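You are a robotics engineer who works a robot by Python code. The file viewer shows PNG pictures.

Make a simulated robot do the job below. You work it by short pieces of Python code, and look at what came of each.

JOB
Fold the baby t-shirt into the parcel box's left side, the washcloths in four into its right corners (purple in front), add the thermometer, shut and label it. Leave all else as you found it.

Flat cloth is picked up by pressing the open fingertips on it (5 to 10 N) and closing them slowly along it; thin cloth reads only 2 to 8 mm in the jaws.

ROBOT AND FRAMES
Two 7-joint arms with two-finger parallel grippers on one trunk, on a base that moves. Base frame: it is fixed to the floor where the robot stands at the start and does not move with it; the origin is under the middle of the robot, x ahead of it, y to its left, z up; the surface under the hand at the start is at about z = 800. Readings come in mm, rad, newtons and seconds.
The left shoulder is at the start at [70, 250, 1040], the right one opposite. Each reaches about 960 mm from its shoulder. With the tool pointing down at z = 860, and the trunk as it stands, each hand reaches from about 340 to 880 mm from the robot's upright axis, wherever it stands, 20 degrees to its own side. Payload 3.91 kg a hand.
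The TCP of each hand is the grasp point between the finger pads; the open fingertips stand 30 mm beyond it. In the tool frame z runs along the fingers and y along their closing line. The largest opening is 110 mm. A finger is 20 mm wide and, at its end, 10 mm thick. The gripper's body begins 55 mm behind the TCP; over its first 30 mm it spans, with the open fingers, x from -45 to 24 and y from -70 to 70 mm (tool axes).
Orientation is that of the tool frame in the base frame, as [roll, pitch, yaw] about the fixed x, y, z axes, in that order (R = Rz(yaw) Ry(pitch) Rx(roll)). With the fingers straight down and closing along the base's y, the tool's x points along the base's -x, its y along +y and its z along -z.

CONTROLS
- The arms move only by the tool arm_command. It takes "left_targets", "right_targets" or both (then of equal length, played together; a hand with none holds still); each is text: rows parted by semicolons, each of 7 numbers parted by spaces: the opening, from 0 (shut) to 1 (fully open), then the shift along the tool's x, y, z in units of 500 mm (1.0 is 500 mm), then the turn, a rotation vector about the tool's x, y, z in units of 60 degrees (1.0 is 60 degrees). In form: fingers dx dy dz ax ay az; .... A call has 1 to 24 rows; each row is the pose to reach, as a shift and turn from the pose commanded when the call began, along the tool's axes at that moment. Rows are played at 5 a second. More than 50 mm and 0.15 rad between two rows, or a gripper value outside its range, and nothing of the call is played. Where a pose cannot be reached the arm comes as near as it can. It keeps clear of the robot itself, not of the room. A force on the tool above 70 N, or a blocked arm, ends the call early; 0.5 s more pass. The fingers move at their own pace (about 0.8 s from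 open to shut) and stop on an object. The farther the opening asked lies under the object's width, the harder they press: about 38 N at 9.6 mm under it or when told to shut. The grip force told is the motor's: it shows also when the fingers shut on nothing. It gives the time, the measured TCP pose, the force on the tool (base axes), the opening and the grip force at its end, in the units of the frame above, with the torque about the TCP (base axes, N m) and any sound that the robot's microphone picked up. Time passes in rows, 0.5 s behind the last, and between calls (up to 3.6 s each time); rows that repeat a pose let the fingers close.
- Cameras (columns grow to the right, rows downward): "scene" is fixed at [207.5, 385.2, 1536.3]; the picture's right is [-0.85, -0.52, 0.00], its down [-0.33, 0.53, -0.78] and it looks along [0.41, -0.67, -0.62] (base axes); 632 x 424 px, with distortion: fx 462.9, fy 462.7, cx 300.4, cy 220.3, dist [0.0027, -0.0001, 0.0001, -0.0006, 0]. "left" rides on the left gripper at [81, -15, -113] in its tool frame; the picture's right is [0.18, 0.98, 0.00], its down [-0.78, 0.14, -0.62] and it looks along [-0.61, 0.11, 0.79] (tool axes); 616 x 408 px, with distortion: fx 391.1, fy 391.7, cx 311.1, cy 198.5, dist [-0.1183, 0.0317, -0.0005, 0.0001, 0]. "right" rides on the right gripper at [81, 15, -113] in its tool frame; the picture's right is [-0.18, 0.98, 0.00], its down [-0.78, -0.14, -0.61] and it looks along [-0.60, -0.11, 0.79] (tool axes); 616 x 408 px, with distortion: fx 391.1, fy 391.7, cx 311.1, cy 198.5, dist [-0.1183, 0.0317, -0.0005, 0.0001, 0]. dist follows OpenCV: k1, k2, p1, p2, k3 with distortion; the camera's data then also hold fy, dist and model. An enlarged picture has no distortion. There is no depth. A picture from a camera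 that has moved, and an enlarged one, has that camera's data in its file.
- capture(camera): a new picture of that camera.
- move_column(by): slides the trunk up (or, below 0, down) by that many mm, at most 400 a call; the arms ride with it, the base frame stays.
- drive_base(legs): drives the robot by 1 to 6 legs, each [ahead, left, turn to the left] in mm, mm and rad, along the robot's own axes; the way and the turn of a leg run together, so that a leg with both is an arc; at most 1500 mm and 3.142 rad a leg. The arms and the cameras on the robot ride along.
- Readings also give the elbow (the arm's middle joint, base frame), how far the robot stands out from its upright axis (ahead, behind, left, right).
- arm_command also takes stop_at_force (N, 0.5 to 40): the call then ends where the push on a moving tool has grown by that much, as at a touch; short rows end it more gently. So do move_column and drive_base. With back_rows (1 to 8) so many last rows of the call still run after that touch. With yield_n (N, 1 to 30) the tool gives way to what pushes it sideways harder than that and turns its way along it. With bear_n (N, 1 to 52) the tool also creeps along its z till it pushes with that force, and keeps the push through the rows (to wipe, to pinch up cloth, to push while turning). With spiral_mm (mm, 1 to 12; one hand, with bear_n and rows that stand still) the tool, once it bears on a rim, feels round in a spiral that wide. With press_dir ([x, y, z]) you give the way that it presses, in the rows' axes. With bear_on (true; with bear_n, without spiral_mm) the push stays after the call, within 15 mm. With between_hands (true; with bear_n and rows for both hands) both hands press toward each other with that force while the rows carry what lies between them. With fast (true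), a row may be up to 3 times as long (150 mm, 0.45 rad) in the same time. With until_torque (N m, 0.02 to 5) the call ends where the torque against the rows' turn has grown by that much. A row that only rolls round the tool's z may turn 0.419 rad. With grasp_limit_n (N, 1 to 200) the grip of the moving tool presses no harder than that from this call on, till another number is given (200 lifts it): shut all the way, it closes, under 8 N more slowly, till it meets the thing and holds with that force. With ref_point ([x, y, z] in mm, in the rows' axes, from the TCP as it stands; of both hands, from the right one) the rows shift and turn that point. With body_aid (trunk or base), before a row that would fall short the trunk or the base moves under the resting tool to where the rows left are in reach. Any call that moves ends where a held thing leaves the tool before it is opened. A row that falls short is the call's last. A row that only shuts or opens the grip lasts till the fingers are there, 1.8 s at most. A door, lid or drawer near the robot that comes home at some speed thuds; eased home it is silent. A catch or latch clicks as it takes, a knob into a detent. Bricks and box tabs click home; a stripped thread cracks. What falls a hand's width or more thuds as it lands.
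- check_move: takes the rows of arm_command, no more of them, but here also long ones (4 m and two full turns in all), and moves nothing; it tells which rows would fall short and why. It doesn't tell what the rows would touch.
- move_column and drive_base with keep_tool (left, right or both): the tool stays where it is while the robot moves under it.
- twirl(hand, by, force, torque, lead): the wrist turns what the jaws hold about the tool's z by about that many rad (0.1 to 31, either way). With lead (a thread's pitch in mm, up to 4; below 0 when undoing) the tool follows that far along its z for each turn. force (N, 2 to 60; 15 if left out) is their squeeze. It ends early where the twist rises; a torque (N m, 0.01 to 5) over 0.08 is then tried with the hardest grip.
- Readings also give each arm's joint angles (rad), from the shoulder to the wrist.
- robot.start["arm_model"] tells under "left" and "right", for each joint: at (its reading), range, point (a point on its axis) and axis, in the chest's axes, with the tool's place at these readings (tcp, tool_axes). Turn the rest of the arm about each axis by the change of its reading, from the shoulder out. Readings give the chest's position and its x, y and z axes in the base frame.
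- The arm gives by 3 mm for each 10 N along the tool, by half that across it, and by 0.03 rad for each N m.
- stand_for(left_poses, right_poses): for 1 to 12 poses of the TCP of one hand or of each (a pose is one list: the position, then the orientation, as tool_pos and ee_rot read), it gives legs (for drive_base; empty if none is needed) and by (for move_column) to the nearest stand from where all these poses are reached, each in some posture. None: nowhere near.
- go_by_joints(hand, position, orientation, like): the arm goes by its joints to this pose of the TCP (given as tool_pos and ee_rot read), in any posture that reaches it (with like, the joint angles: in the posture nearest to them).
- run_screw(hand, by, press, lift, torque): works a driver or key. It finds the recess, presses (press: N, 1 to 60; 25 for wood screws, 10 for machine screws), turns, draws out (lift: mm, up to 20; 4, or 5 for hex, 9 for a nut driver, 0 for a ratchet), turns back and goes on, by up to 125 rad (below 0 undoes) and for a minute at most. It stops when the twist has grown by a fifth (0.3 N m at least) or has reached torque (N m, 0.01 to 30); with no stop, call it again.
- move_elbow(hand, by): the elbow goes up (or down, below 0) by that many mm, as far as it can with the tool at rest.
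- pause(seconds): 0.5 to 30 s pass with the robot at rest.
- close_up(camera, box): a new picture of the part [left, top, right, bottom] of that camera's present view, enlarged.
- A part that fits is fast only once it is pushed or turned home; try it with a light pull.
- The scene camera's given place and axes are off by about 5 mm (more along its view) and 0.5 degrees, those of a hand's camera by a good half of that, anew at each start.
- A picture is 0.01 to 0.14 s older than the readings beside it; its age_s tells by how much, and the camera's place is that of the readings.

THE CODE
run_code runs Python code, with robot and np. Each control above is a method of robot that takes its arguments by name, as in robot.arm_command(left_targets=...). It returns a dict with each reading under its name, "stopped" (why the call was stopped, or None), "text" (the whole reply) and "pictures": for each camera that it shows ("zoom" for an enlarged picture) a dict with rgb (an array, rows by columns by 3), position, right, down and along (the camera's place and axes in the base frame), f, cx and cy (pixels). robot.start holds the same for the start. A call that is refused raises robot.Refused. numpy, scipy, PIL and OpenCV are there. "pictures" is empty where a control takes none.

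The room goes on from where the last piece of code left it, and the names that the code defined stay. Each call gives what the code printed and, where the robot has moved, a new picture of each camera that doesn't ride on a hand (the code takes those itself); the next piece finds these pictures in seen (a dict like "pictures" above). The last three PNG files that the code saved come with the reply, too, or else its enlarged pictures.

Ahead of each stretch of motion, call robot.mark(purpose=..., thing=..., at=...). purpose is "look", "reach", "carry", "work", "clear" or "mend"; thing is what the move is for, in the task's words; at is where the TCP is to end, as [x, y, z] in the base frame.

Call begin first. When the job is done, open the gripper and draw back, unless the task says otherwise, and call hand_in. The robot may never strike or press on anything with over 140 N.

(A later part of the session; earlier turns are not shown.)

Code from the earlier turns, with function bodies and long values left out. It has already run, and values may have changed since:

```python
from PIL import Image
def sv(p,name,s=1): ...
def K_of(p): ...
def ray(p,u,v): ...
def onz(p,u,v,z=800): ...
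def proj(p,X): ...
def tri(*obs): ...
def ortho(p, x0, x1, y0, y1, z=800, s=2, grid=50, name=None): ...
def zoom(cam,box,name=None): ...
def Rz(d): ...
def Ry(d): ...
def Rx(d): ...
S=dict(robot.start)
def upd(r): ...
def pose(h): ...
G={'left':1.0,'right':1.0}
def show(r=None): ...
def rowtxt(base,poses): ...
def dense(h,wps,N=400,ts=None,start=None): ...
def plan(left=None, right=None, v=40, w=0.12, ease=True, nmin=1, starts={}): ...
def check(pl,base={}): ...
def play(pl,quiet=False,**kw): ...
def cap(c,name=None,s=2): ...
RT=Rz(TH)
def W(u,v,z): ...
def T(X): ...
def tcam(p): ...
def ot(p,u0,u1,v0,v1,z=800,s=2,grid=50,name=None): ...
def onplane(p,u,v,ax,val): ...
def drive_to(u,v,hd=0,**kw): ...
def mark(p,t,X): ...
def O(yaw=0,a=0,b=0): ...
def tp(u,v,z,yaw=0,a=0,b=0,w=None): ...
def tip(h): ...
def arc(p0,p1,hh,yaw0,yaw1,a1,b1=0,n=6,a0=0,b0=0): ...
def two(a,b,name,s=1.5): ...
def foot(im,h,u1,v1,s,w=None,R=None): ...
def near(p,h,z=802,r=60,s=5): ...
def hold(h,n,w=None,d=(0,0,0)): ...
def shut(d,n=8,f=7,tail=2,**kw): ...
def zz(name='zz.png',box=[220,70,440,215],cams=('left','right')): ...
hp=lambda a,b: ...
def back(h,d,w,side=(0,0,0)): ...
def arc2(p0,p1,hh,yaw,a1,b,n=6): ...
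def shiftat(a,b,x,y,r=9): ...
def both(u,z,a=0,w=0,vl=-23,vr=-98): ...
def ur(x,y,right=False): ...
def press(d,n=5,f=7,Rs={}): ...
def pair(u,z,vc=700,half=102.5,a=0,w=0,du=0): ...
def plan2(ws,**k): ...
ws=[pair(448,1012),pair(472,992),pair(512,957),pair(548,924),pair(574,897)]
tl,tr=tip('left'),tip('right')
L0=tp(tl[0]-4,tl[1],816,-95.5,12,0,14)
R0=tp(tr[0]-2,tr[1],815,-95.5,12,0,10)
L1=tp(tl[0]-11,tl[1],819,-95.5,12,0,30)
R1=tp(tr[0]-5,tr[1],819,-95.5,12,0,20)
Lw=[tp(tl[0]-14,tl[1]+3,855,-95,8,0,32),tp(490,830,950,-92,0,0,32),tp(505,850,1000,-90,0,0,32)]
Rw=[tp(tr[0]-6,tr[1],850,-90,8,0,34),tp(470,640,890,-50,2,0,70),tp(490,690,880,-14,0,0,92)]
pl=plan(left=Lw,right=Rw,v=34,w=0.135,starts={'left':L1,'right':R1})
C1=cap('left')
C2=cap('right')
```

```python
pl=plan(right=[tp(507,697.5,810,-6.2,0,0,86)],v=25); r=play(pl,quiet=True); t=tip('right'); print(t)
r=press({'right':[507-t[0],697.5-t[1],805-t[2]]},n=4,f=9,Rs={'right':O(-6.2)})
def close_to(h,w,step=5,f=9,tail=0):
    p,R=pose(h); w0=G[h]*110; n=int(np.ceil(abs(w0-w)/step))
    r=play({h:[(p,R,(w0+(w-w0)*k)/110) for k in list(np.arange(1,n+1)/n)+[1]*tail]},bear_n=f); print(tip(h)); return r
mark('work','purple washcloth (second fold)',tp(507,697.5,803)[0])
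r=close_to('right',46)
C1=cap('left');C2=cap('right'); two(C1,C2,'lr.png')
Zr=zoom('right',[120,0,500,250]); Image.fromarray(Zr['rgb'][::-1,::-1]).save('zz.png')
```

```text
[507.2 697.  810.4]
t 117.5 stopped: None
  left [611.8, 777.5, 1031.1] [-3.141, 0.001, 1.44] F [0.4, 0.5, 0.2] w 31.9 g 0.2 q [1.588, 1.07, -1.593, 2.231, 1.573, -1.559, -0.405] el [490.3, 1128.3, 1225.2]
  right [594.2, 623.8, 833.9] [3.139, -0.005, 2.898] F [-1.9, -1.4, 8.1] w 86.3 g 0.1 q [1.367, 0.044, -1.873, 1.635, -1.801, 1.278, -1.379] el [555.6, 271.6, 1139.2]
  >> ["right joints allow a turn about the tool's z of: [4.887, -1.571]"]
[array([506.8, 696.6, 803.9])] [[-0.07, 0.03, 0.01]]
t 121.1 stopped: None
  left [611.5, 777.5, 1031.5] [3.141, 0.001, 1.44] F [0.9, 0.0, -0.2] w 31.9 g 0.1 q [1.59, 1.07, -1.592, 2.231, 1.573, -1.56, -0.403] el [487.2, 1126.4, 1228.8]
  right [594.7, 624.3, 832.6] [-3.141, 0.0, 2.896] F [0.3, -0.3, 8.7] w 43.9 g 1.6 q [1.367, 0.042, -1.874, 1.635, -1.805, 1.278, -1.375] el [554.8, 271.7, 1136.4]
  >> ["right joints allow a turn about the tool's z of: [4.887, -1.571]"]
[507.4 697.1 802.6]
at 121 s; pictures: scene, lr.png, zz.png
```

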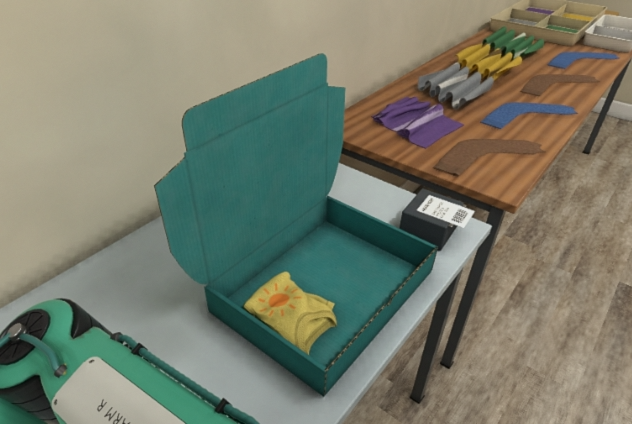

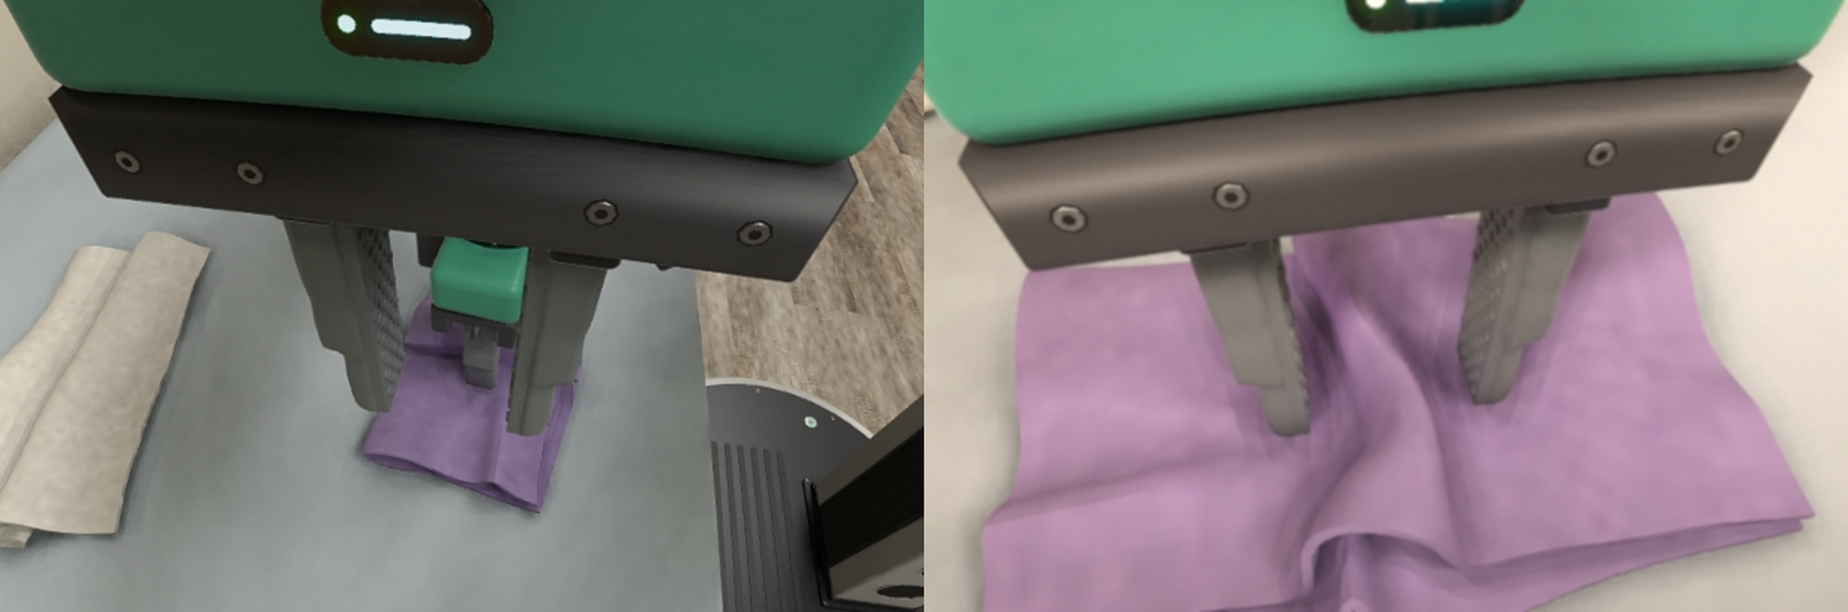

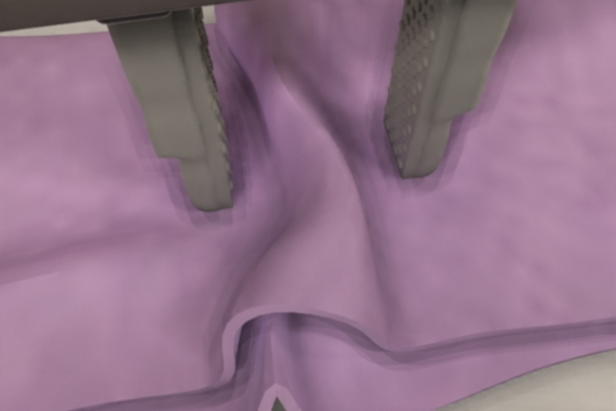

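```python
r=close_to('right',0,tail=2)
C1=cap('left');C2=cap('right'); two(C1,C2,'lr.png')
Zr=zoom('right',[120,0,500,250]); Image.fromarray(Zr['rgb'][::-1,::-1]).save('zz.png')
```

```text
t 130.1 stopped: None
  left [611.8, 777.6, 1031.3] [3.141, 0.001, 1.442] F [-0.6, 0.0, -0.2] w 31.9 g 0.1 q [1.59, 1.07, -1.592, 2.231, 1.573, -1.56, -0.403] el [487.2, 1126.4, 1228.8]
  right [594.6, 624.0, 832.6] [3.137, 0.0, 2.899] F [-0.1, -1.0, 9.6] w 7.1 g 19.5 q [1.367, 0.044, -1.874, 1.639, -1.808, 1.276, -1.372] el [554.4, 272.9, 1133.0]
  >> ["right joints allow a turn about the tool's z of: [4.887, -1.571]"]
[507.4 696.9 802.6]
at 130 s; pictures: scene, lr.png, zz.png
```

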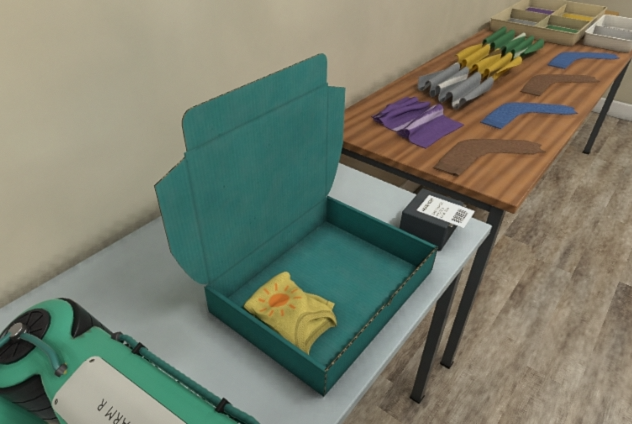

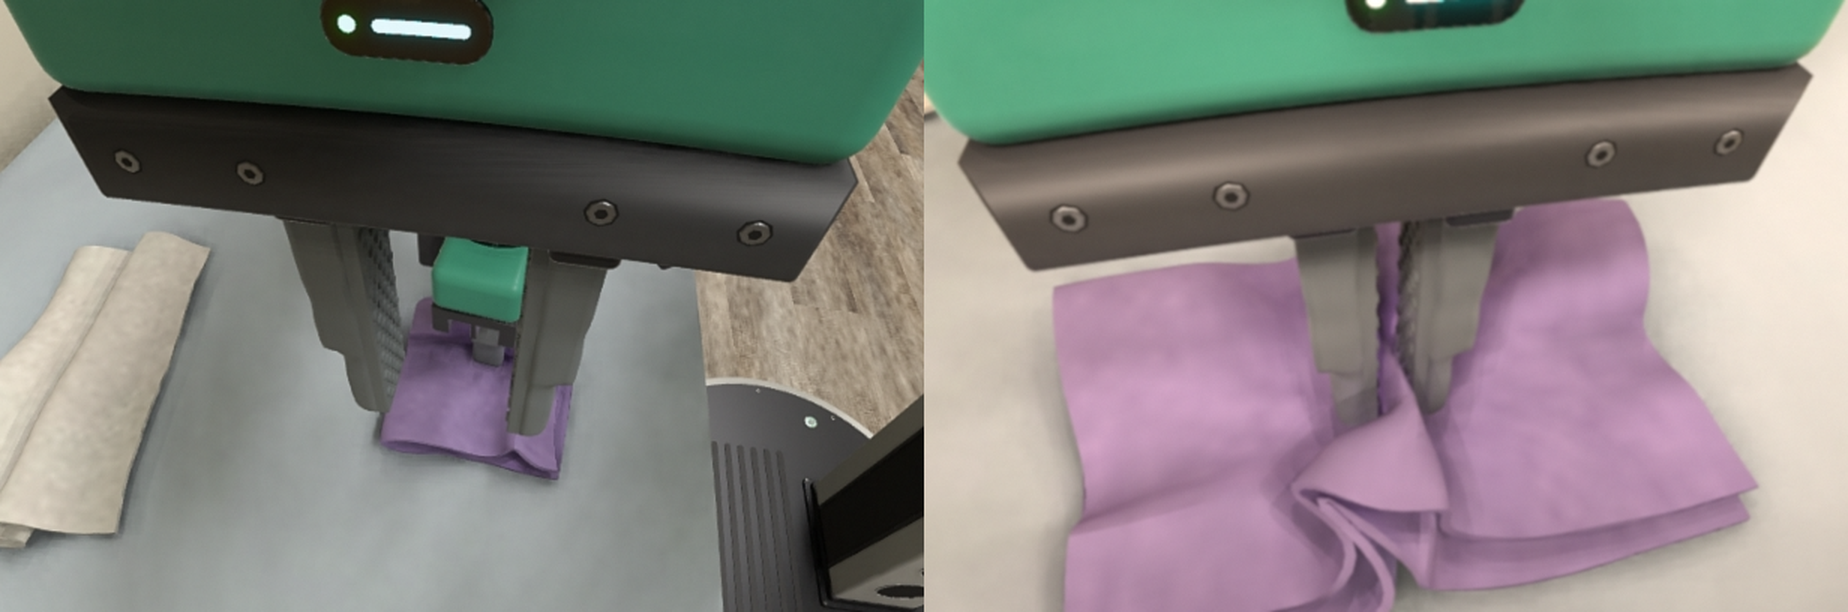

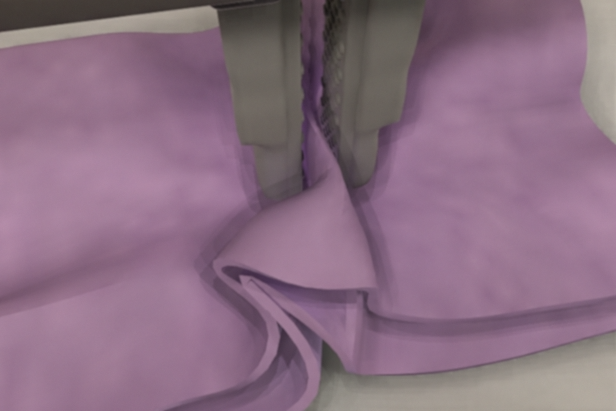

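```python
Rw=[tp(507,697,860,-6,0,0,0),tp(503,680,935,-3,0,0,0),tp(495,620,990,0,0,0,0)]
pl=plan(right=Rw,v=24)
mark('carry','purple washcloth',tp(475,-220,820)[0])
r=play(pl); print(tip('right'))
C1=cap('left');C2=cap('right'); two(C1,C2,'lr.png')
Zr=zoom('right',[160,0,460,200]); Image.fromarray(Zr['rgb'][::-1,::-1]).save('zz.png')
```

```text
t 132.8 stopped: None
  left [612.1, 777.7, 1030.9] [-3.141, 0.001, 1.44] F [0.3, 0.0, -0.8] w 31.9 g 0.0 q [1.588, 1.072, -1.592, 2.232, 1.573, -1.559, -0.405] el [487.5, 1127.6, 1223.9]
  right [571.8, 551.6, 1016.9] [3.14, -0.006, 3.011] F [-0.4, 0.2, -0.2] w 7.0 g 18.7 q [1.623, 0.274, -1.66, 1.965, -1.55, 1.48, -1.459] el [542.4, 180.7, 1243.8]
  >> ["right joints allow a turn about the tool's z of: [5.061, -1.396]"]
[494.1 622.1 986.9]
at 133 s; pictures: scene, lr.png, zz.png
```

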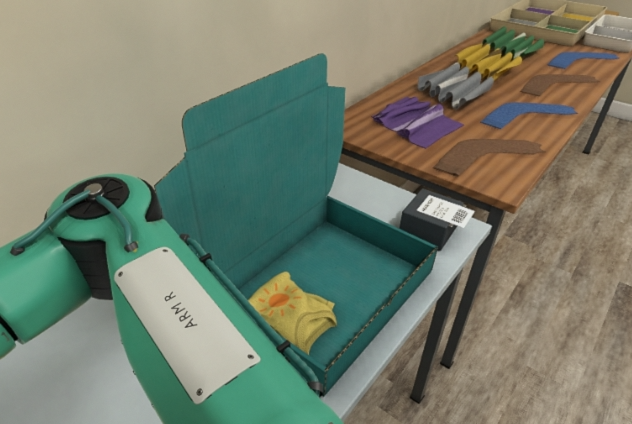

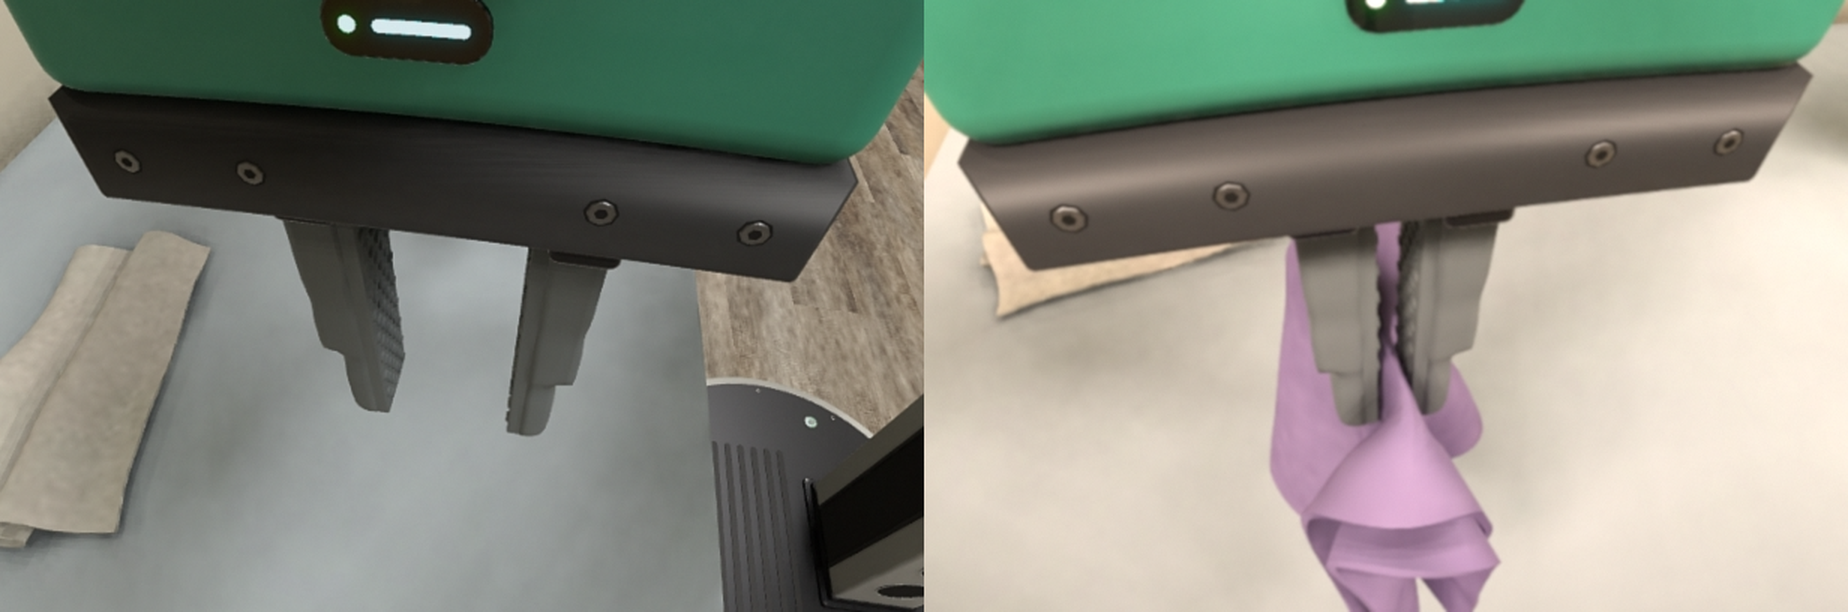

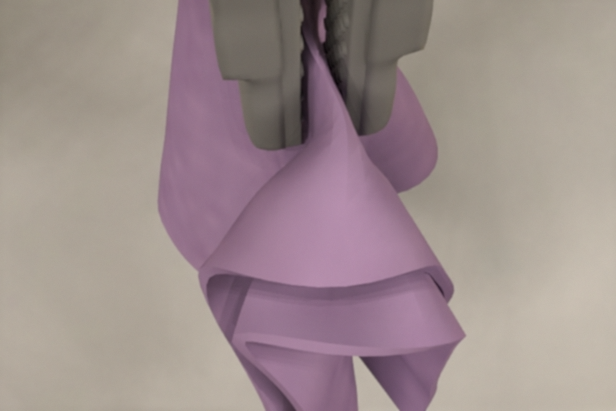

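```python
r=drive_to(45,150)
print(tip('left'),tip('right'))
SC5=cap('scene'); t=tip('right'); c=proj(SC5,W(t[0],t[1],t[2]-20))[0]; print(c)
C1=cap('left');C2=cap('right'); two(C1,C2,'lr.png')
```

```text
t 136.2 stopped: None
  left [544.8, 347.2, 1031.2] [-3.14, 0.002, 1.448] F [-0.2, -0.3, -0.5] w 31.9 g 0.0 q [1.588, 1.072, -1.592, 2.232, 1.573, -1.559, -0.403] el [417.8, 696.8, 1226.1]
  right [506.6, 119.2, 1018.4] [3.139, -0.008, 3.02] F [0.0, 0.0, 0.0] w 7.0 g 19.0 q [1.623, 0.274, -1.66, 1.963, -1.552, 1.48, -1.461] el [480.6, -250.3, 1238.8]
base (table axes) [ 45.8 152.2   0. ] 0.34073178135162685
[ 494.3  415.8 1001.2] [486.3 184.9 988.4]
[217.9 365.9]
at 137 s; pictures: scene, lr.png
```

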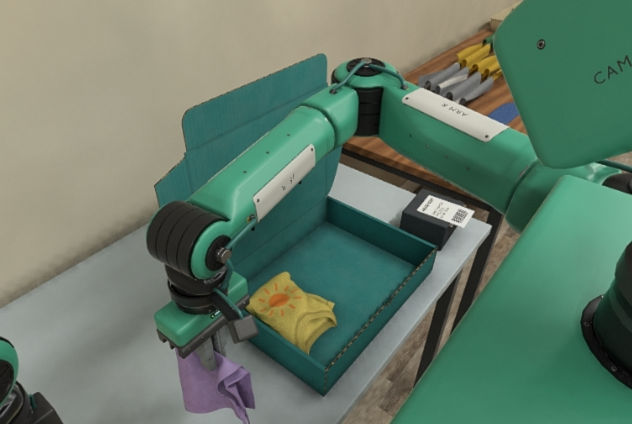

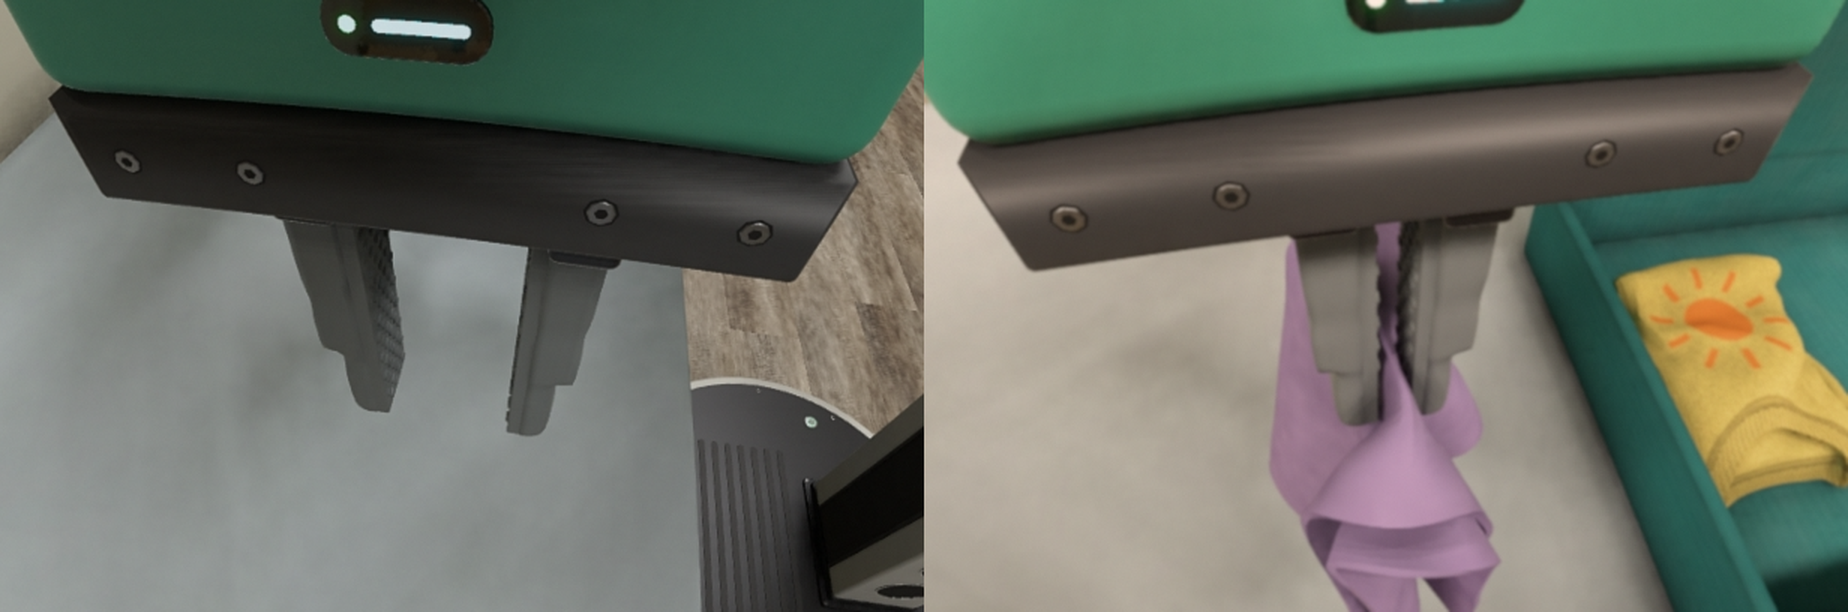

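```python
Zs=zoom('scene',[150,320,290,424],'z1.png')
Zb=zoom('scene',[300,180,460,320],'z2.png')
ot(SC5,370,720,-380,80,803,2.4,20,'o.png')
```

```text
at 137 s; pictures: z1.png, z2.png, o.png
```

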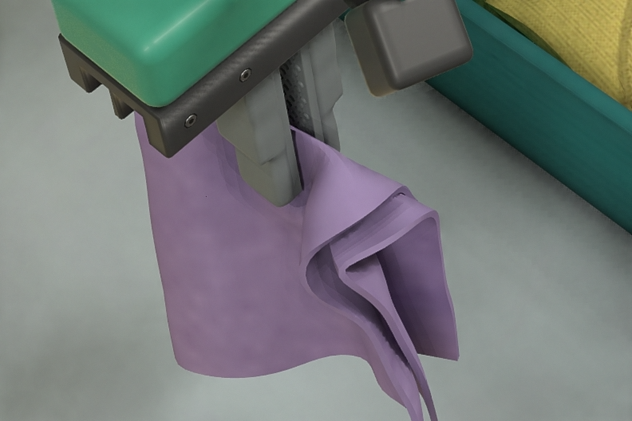

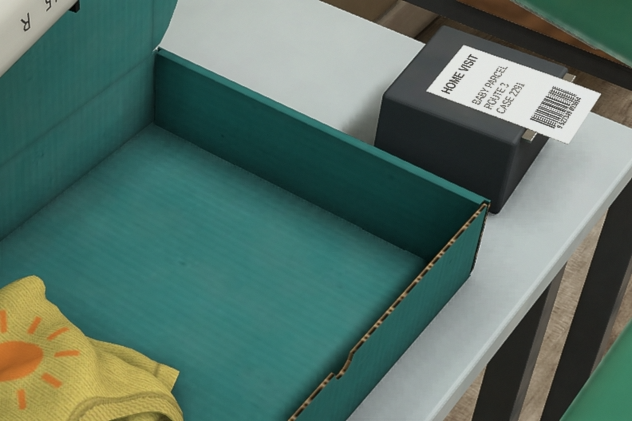

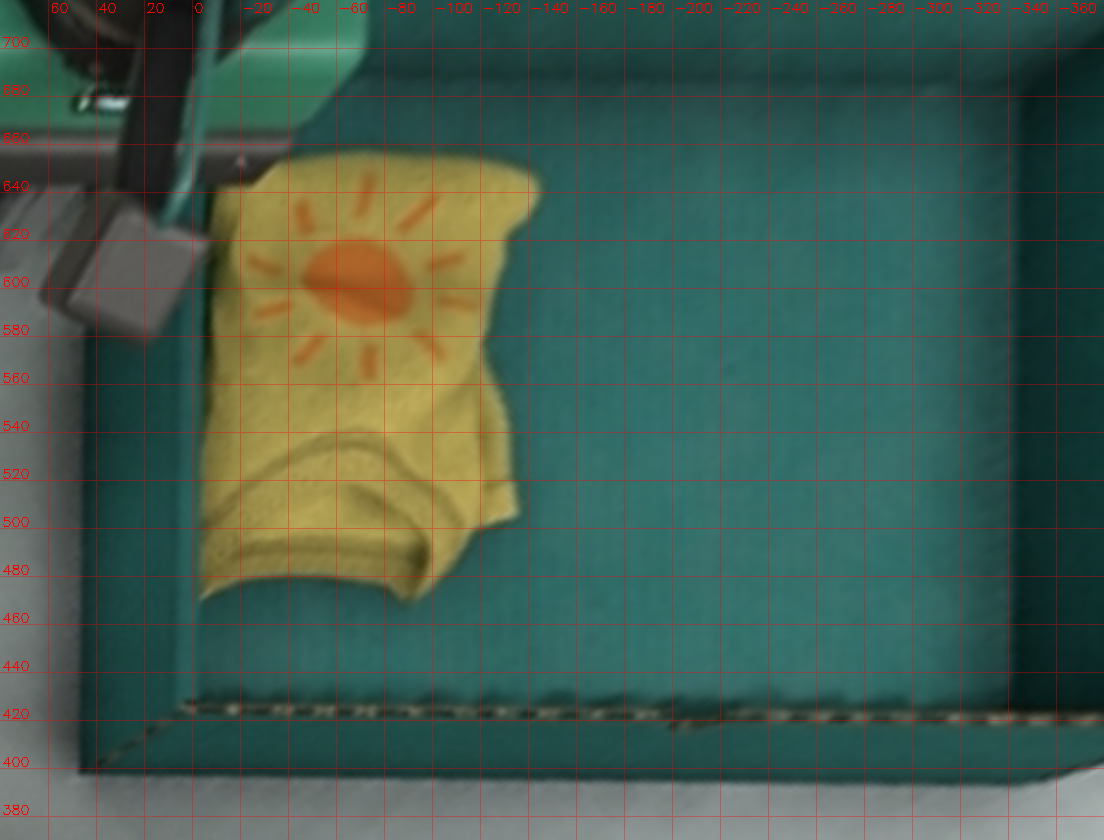

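```python
Rw=[tp(480,-60,1000,0,0,0,0),tp(474,-280,975,0,-6,0,0),tp(473,-314,925,0,-12,0,0),tp(473,-313,888,0,-16,0,0),tp(473,-290,866,0,-22,0,0)]
p1=plan(right=Rw[:3],v=40); p2=plan(right=Rw[3:],v=13,starts={'right':Rw[2]})
pl={'right':p1['right']+p2['right']}; check(pl)
mark('carry','purple washcloth',tp(473,-250,818,0,-35)[0])
r=play(pl); print(tip('right'))
Zb=zoom('scene',[310,190,450,330],'z1.png')
C2=cap('right'); Image.fromarray(C2['rgb'][::-1,::-1]).resize((924,612)).save('r.png')
```

```text
22 rows; check: every row is in reach
t 141.3 stopped: None
  left [544.5, 346.7, 1031.4] [-3.14, 0.0, 1.448] F [-0.3, -0.4, -0.4] w 31.9 g 0.0 q [1.59, 1.072, -1.592, 2.231, 1.574, -1.56, -0.405] el [417.8, 696.8, 1226.1]
  right [432.5, -337.9, 893.0] [-2.757, 0.004, 3.007] F [0.1, 0.0, 0.4] w 7.0 g 18.7 q [1.468, 1.283, -1.918, 2.162, -2.082, 1.536, -2.155] el [186.9, -504.1, 1200.0]
  >> ["right joints allow a turn about the tool's z of: [5.236, -0.873]"]
[ 473.3 -289.3  865.2]
at 141 s; pictures: scene, z1.png, r.png
```

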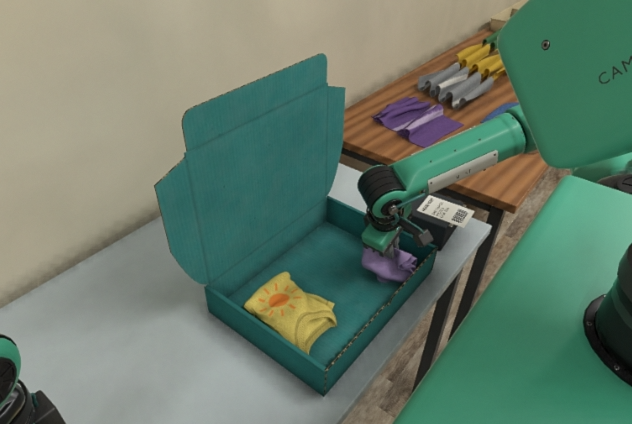

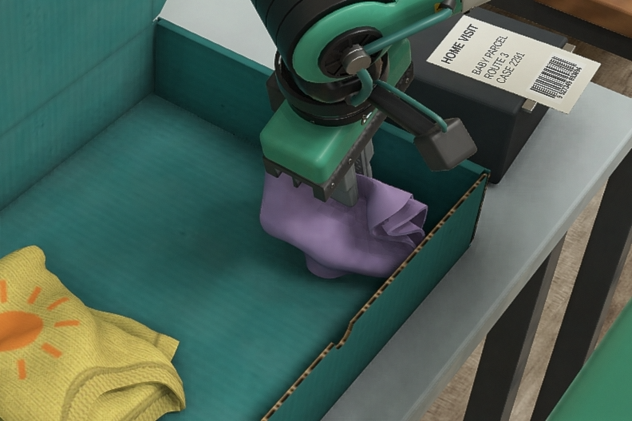

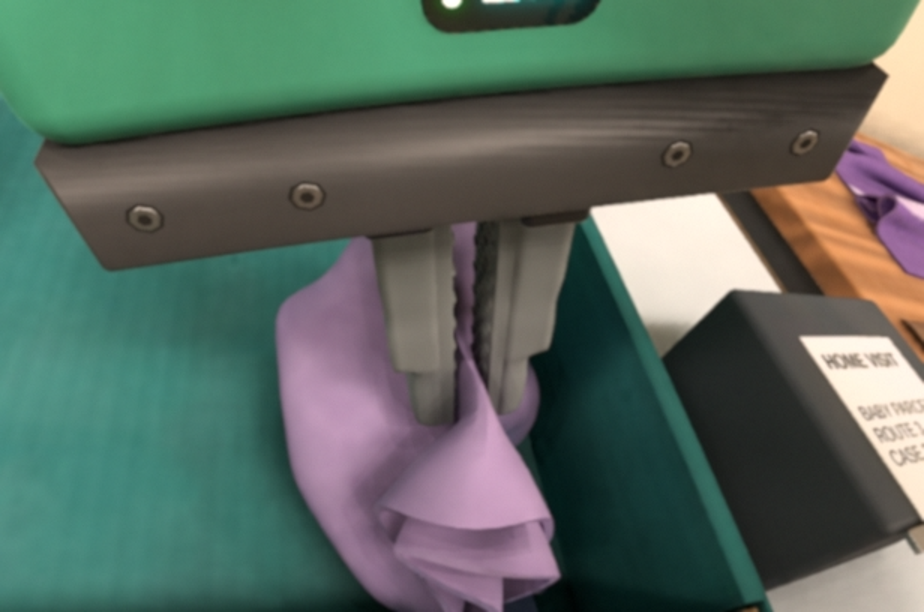

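```python
Zb=zoom('scene',[345,230,435,295],'z1.png')
Zr=zoom('right',[200,0,500,200]); Image.fromarray(Zr['rgb'][::-1,::-1]).save('zz.png')
```

```text
at 141 s; pictures: z1.png, zz.png
```

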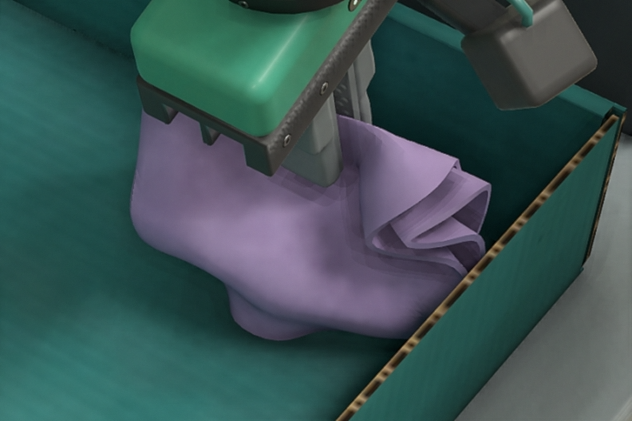

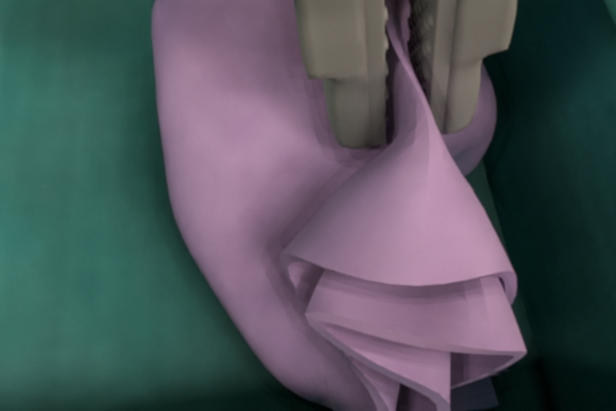

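```python
Rw=[tp(475,-268,860,0,-29,0,0),tp(476,-250,842,0,-35,0,0)]
pl=plan(right=Rw,v=11,w=0.06); check(pl)
r=play(pl); print(tip('right'))
Zb=zoom('scene',[335,230,440,305],'z1.png')
Zr=zoom('right',[140,0,500,240]); Image.fromarray(Zr['rgb'][::-1,::-1]).save('zz.png')
```

```text
7 rows; check: every row is in reach
t 143.2 stopped: None
  left [544.6, 347.0, 1031.4] [3.141, 0.002, 1.448] F [-0.7, 0.3, 0.1] w 31.9 g 0.2 q [1.59, 1.072, -1.592, 2.231, 1.574, -1.56, -0.405] el [417.8, 696.8, 1226.1]
  right [441.8, -295.3, 867.7] [-2.533, 0.001, 3.009] F [0.2, 0.5, 0.3] w 7.0 g 18.3 q [1.395, 1.042, -1.967, 2.133, -2.18, 1.737, -1.918] el [272.1, -471.7, 1181.1]
  >> ["right joints allow a turn about the tool's z of: [5.061, -1.222]"]
[ 476.8 -251.8  843.1]
at 143 s; pictures: scene, z1.png, zz.png
```

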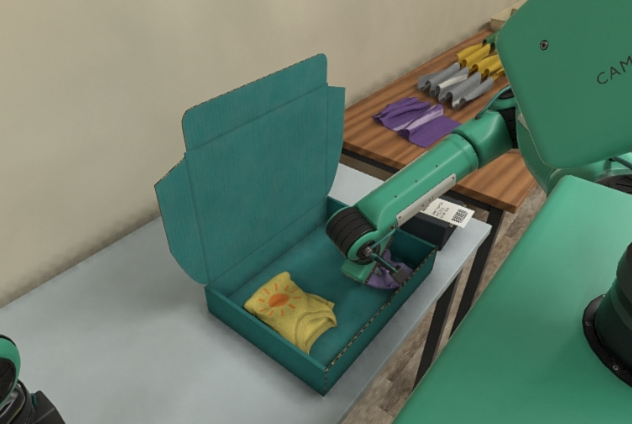

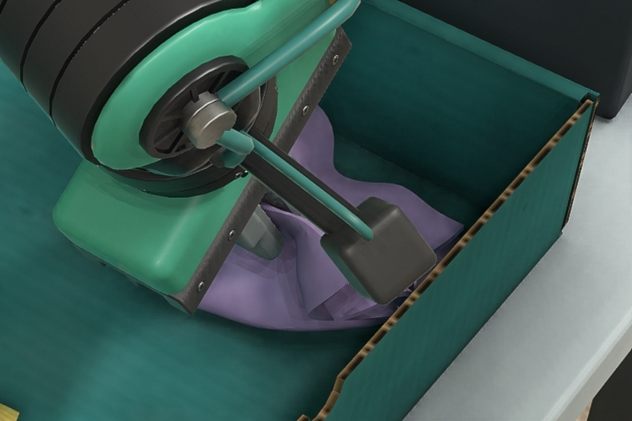

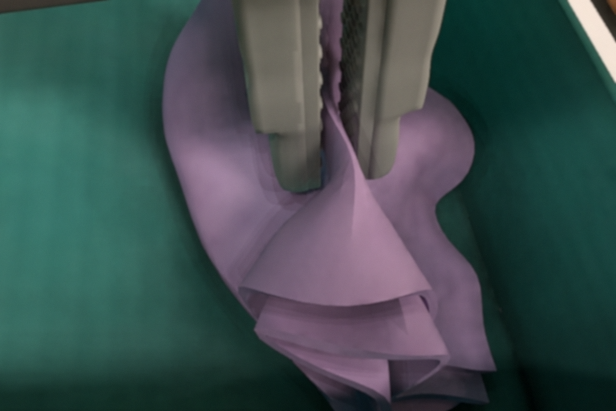

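```python
Rw=[tp(480,-222,840,0,-35,0,0),tp(484,-196,836,0,-34,0,0)]
pl=plan(right=Rw,v=11,w=0.06)
r=play(pl); print(tip('right'))
Zb=zoom('scene',[325,230,440,315],'z1.png')
Zr=zoom('right',[140,0,500,240]); Image.fromarray(Zr['rgb'][::-1,::-1]).save('zz.png')
```

```text
t 144.8 stopped: None
  left [544.7, 347.2, 1031.2] [-3.14, 0.002, 1.448] F [0.2, 0.6, -0.1] w 31.9 g 0.1 q [1.588, 1.072, -1.593, 2.231, 1.571, -1.559, -0.405] el [417.8, 696.8, 1226.1]
  right [455.4, -241.1, 859.4] [-2.545, -0.001, 3.009] F [0.5, -0.6, 0.0] w 7.0 g 18.7 q [1.37, 0.895, -1.948, 2.105, -2.121, 1.77, -1.812] el [319.2, -441.3, 1164.4]
  >> ["right joints allow a turn about the tool's z of: [4.887, -1.222]"]
[ 483.1 -195.9  834.6]
at 145 s; pictures: scene, z1.png, zz.png
```

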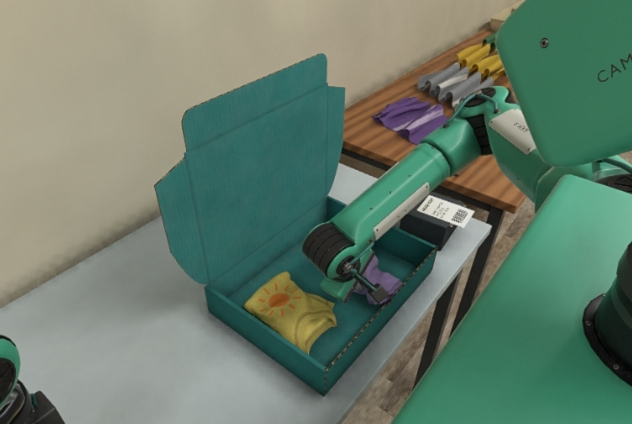

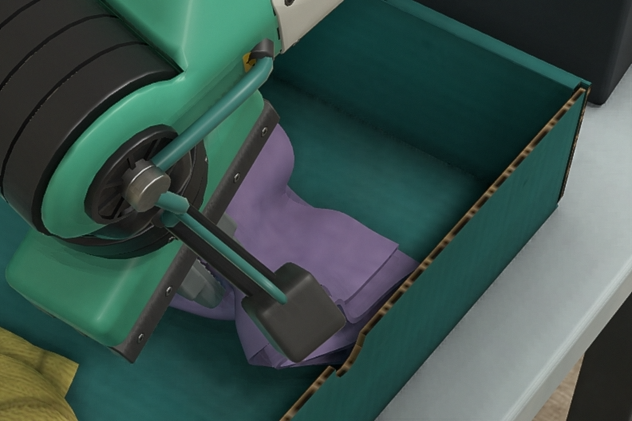

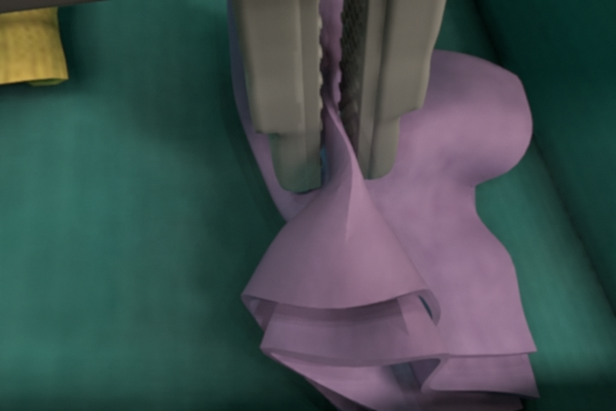

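```python
R0=tp(483,-192,825,0,-36,0,0)
Rw=[tp(483,-192,827,0,-36,0,16),tp(483,-188,832,0,-36,0,26),tp(483,-160,856,0,-36,0,28),tp(480,-150,900,0,-24,0,28),tp(470,-170,950,0,-8,0,28)]
p1=plan(right=[R0],v=8,ease=False); p2=plan(right=Rw[2:],v=20,w=0.09,starts={'right':Rw[1]})
pl={'right':p1['right']+Rw[:2]+p2['right']}
mark('clear','purple washcloth',Rw[-1][0])
r=play(pl); print(tip('right'))
Zb=zoom('scene',[315,230,440,325],'z1.png')
C2=cap('right'); Image.fromarray(C2['rgb'][::-1,::-1]).resize((924,612)).save('r.png')
```

```text
t 147.9 stopped: None
  left [544.9, 347.1, 1031.2] [-3.14, 0.002, 1.448] F [-0.6, 0.0, 1.0] w 31.9 g 0.1 q [1.587, 1.07, -1.593, 2.229, 1.569, -1.557, -0.407] el [414.8, 697.2, 1227.4]
  right [445.4, -224.8, 979.8] [-2.999, -0.004, 3.018] F [0.4, -0.3, 0.0] w 28.1 g 0.2 q [1.578, 1.178, -1.758, 2.286, -1.751, 1.56, -2.025] el [227.2, -493.7, 1224.3]
  >> ["right joints allow a turn about the tool's z of: [5.061, -0.873]"]
[ 471.  -168.5  950.1]
at 148 s; pictures: scene, z1.png, r.png
```

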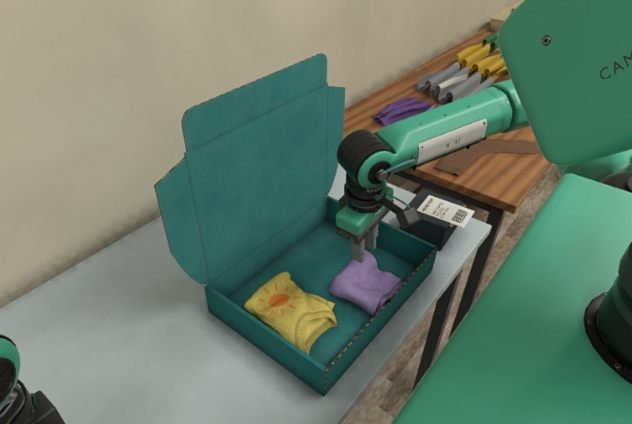

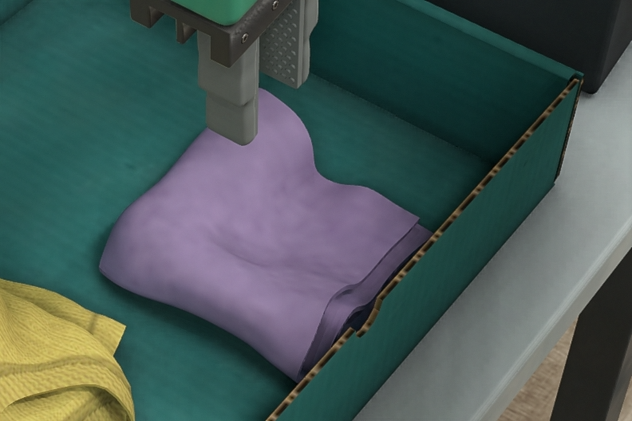

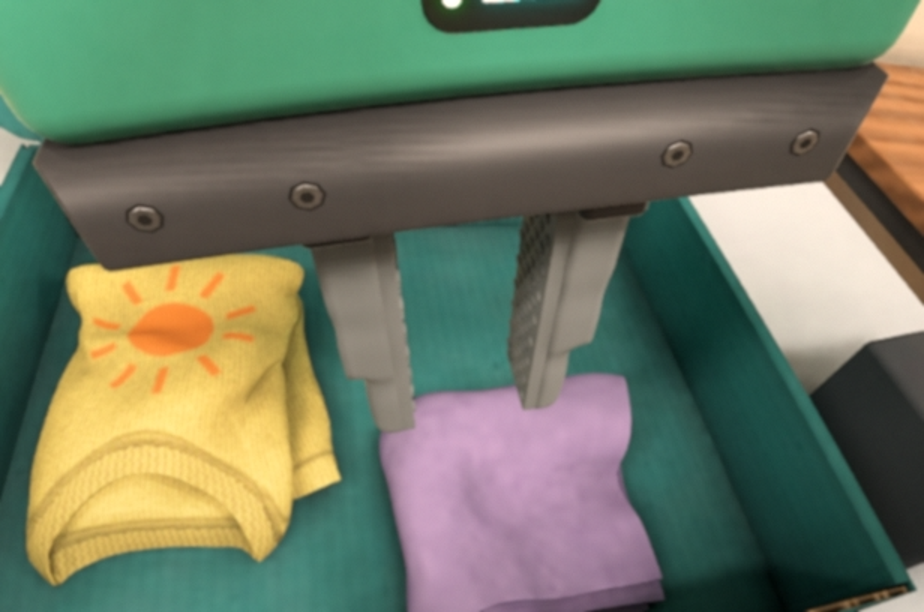

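```python
Zr=zoom('right',[130,0,400,180])
Image.fromarray(np.hstack([ot(Zb,380,600,-360,-120,815,3,20),ot(C2,380,600,-360,-120,815,3,20)])).save('o.png')
Image.fromarray(Zr['rgb'][::-1,::-1]).save('zz.png')
print(T(tri((Zb,418,216),(C2,*ur(661,579)))[0]),T(tri((Zb,275,97),(C2,*ur(625,378)))[0]),T(tri((Zb,101,268),(C2,*ur(381,445)))[0]))
print('shirt',T(tri((Zb,126,324),(C2,*ur(340,480)))[0]))
SC6=cap('scene')
print('sun',T(tri((SC6,279,300),(C2,*ur(171,328)))[0]))
```

```text
[ 441.  -298.7  786.8] [ 527.8 -286.4  836.8] [ 533.2 -158.5  800.4]
shirt [ 507.6 -135.9  804.2]
sun [586.  -51.8 833.5]
at 148 s; pictures: o.png, zz.png
```

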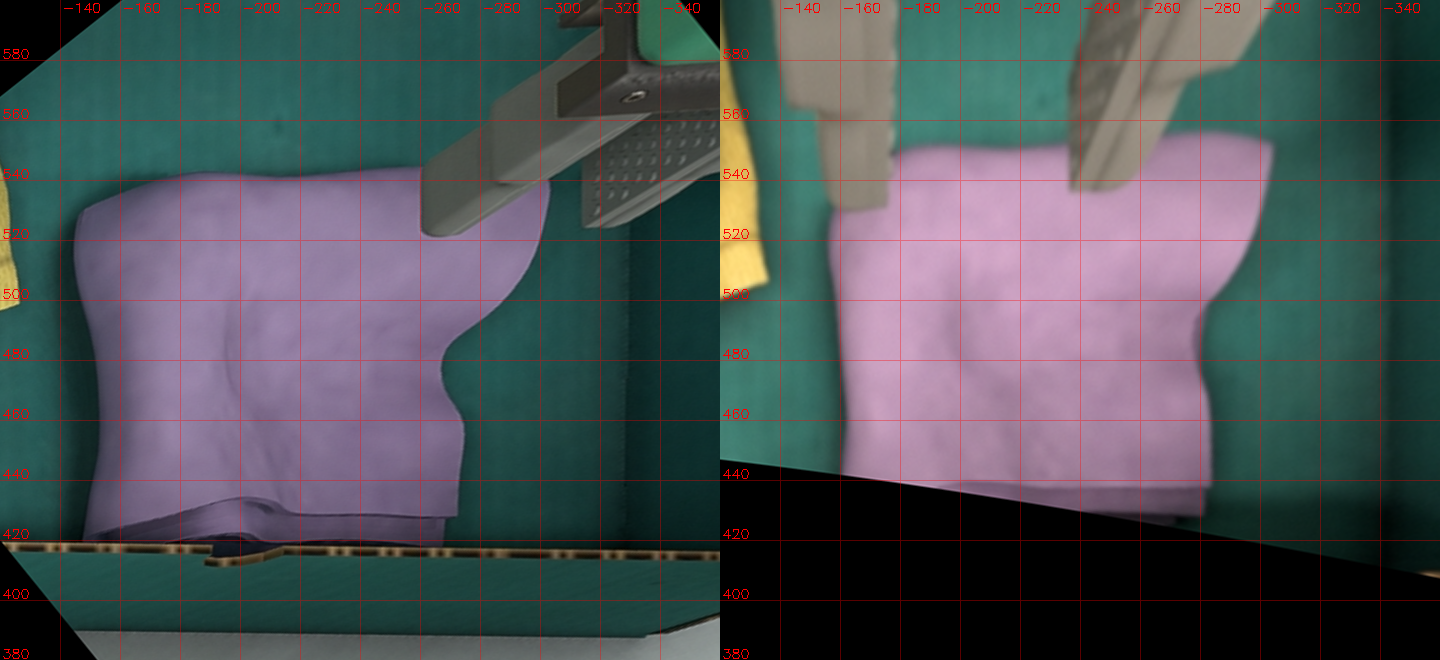

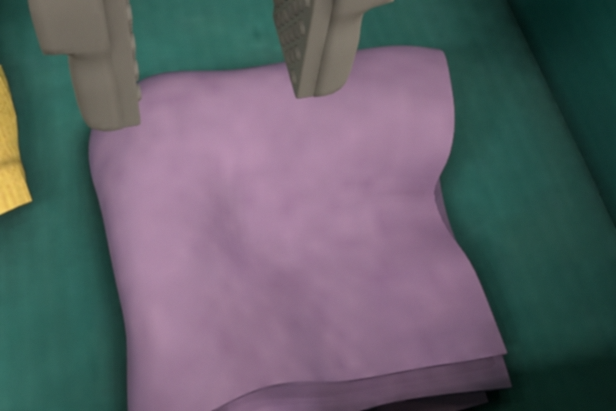

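```python
pl=plan(right=[tp(495,-215,880,0,0,0,62),tp(500,-222,816,0,0,0,62)],v=28)
mark('reach','purple washcloth',pl['right'][-1][0])
r=play(pl,quiet=True); t=tip('right'); print(t,S['right_wrist_force'])
r=press({'right':[500-t[0],-222-t[1],812-t[2]]},n=3,f=3,Rs={'right':O(0)})
E0=cap('right')
def slide(h,d,f=3,v=8):
    p,R=pose(h); d=np.array([*d,0.]); n=int(np.ceil(np.linalg.norm(d)/v))
    r=play({h:[(p+RT@d*k,R,G[h]) for k in np.arange(1,n+1)/n]},bear_n=f); print(tip(h)); return r
mark('work','purple washcloth (slide into the front right corner)',tp(498,-268,810)[0])
Za=zoom('scene',[315,230,440,325])
r=slide('right',[-1,-20])
E1=cap('right'); two(E0,E1,'lr.png')
Zb=zoom('scene',[315,230,440,325]); Image.fromarray(np.hstack([Za['rgb'],Zb['rgb']])).save('z1.png')
```

```text
[ 497.7 -222.7  816.4] [-0.1, -0.8, 1.1]
t 151.1 stopped: None
  left [544.5, 346.8, 1031.3] [-3.14, 0.0, 1.448] F [0.2, -0.6, 0.1] w 31.9 g 0.0 q [1.59, 1.07, -1.592, 2.229, 1.576, -1.56, -0.407] el [418.9, 698.1, 1224.3]
  right [467.7, -287.1, 841.7] [3.14, 0.001, 3.011] F [-2.2, 0.1, 3.6] w 62.1 g 0.1 q [1.379, 1.234, -1.887, 2.026, -1.868, 1.155, -2.272] el [203.0, -497.7, 1184.5]
  >> ["right joints allow a turn about the tool's z of: [5.236, -0.698]"]
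[array([ 501.4, -223. ,  811.7])] [[0.01, 0.05, 0.03]]
t 152.2 stopped: None
  left [544.5, 347.1, 1031.4] [3.141, 0.002, 1.448] F [0.1, 0.1, -0.9] w 31.9 g 0.1 q [1.59, 1.07, -1.592, 2.229, 1.576, -1.56, -0.407] el [417.6, 695.0, 1226.9]
  right [463.9, -307.0, 842.3] [3.138, -0.001, 3.013] F [0.1, 1.6, 2.7] w 62.2 g 0.2 q [1.375, 1.272, -1.881, 2.009, -1.852, 1.147, -2.334] el [188.0, -500.8, 1189.5]
  >> ["right joints allow a turn about the tool's z of: [5.236, -0.698]"]
[ 500.2 -243.2  812.3]
at 152 s; pictures: scene, lr.png, z1.png
```

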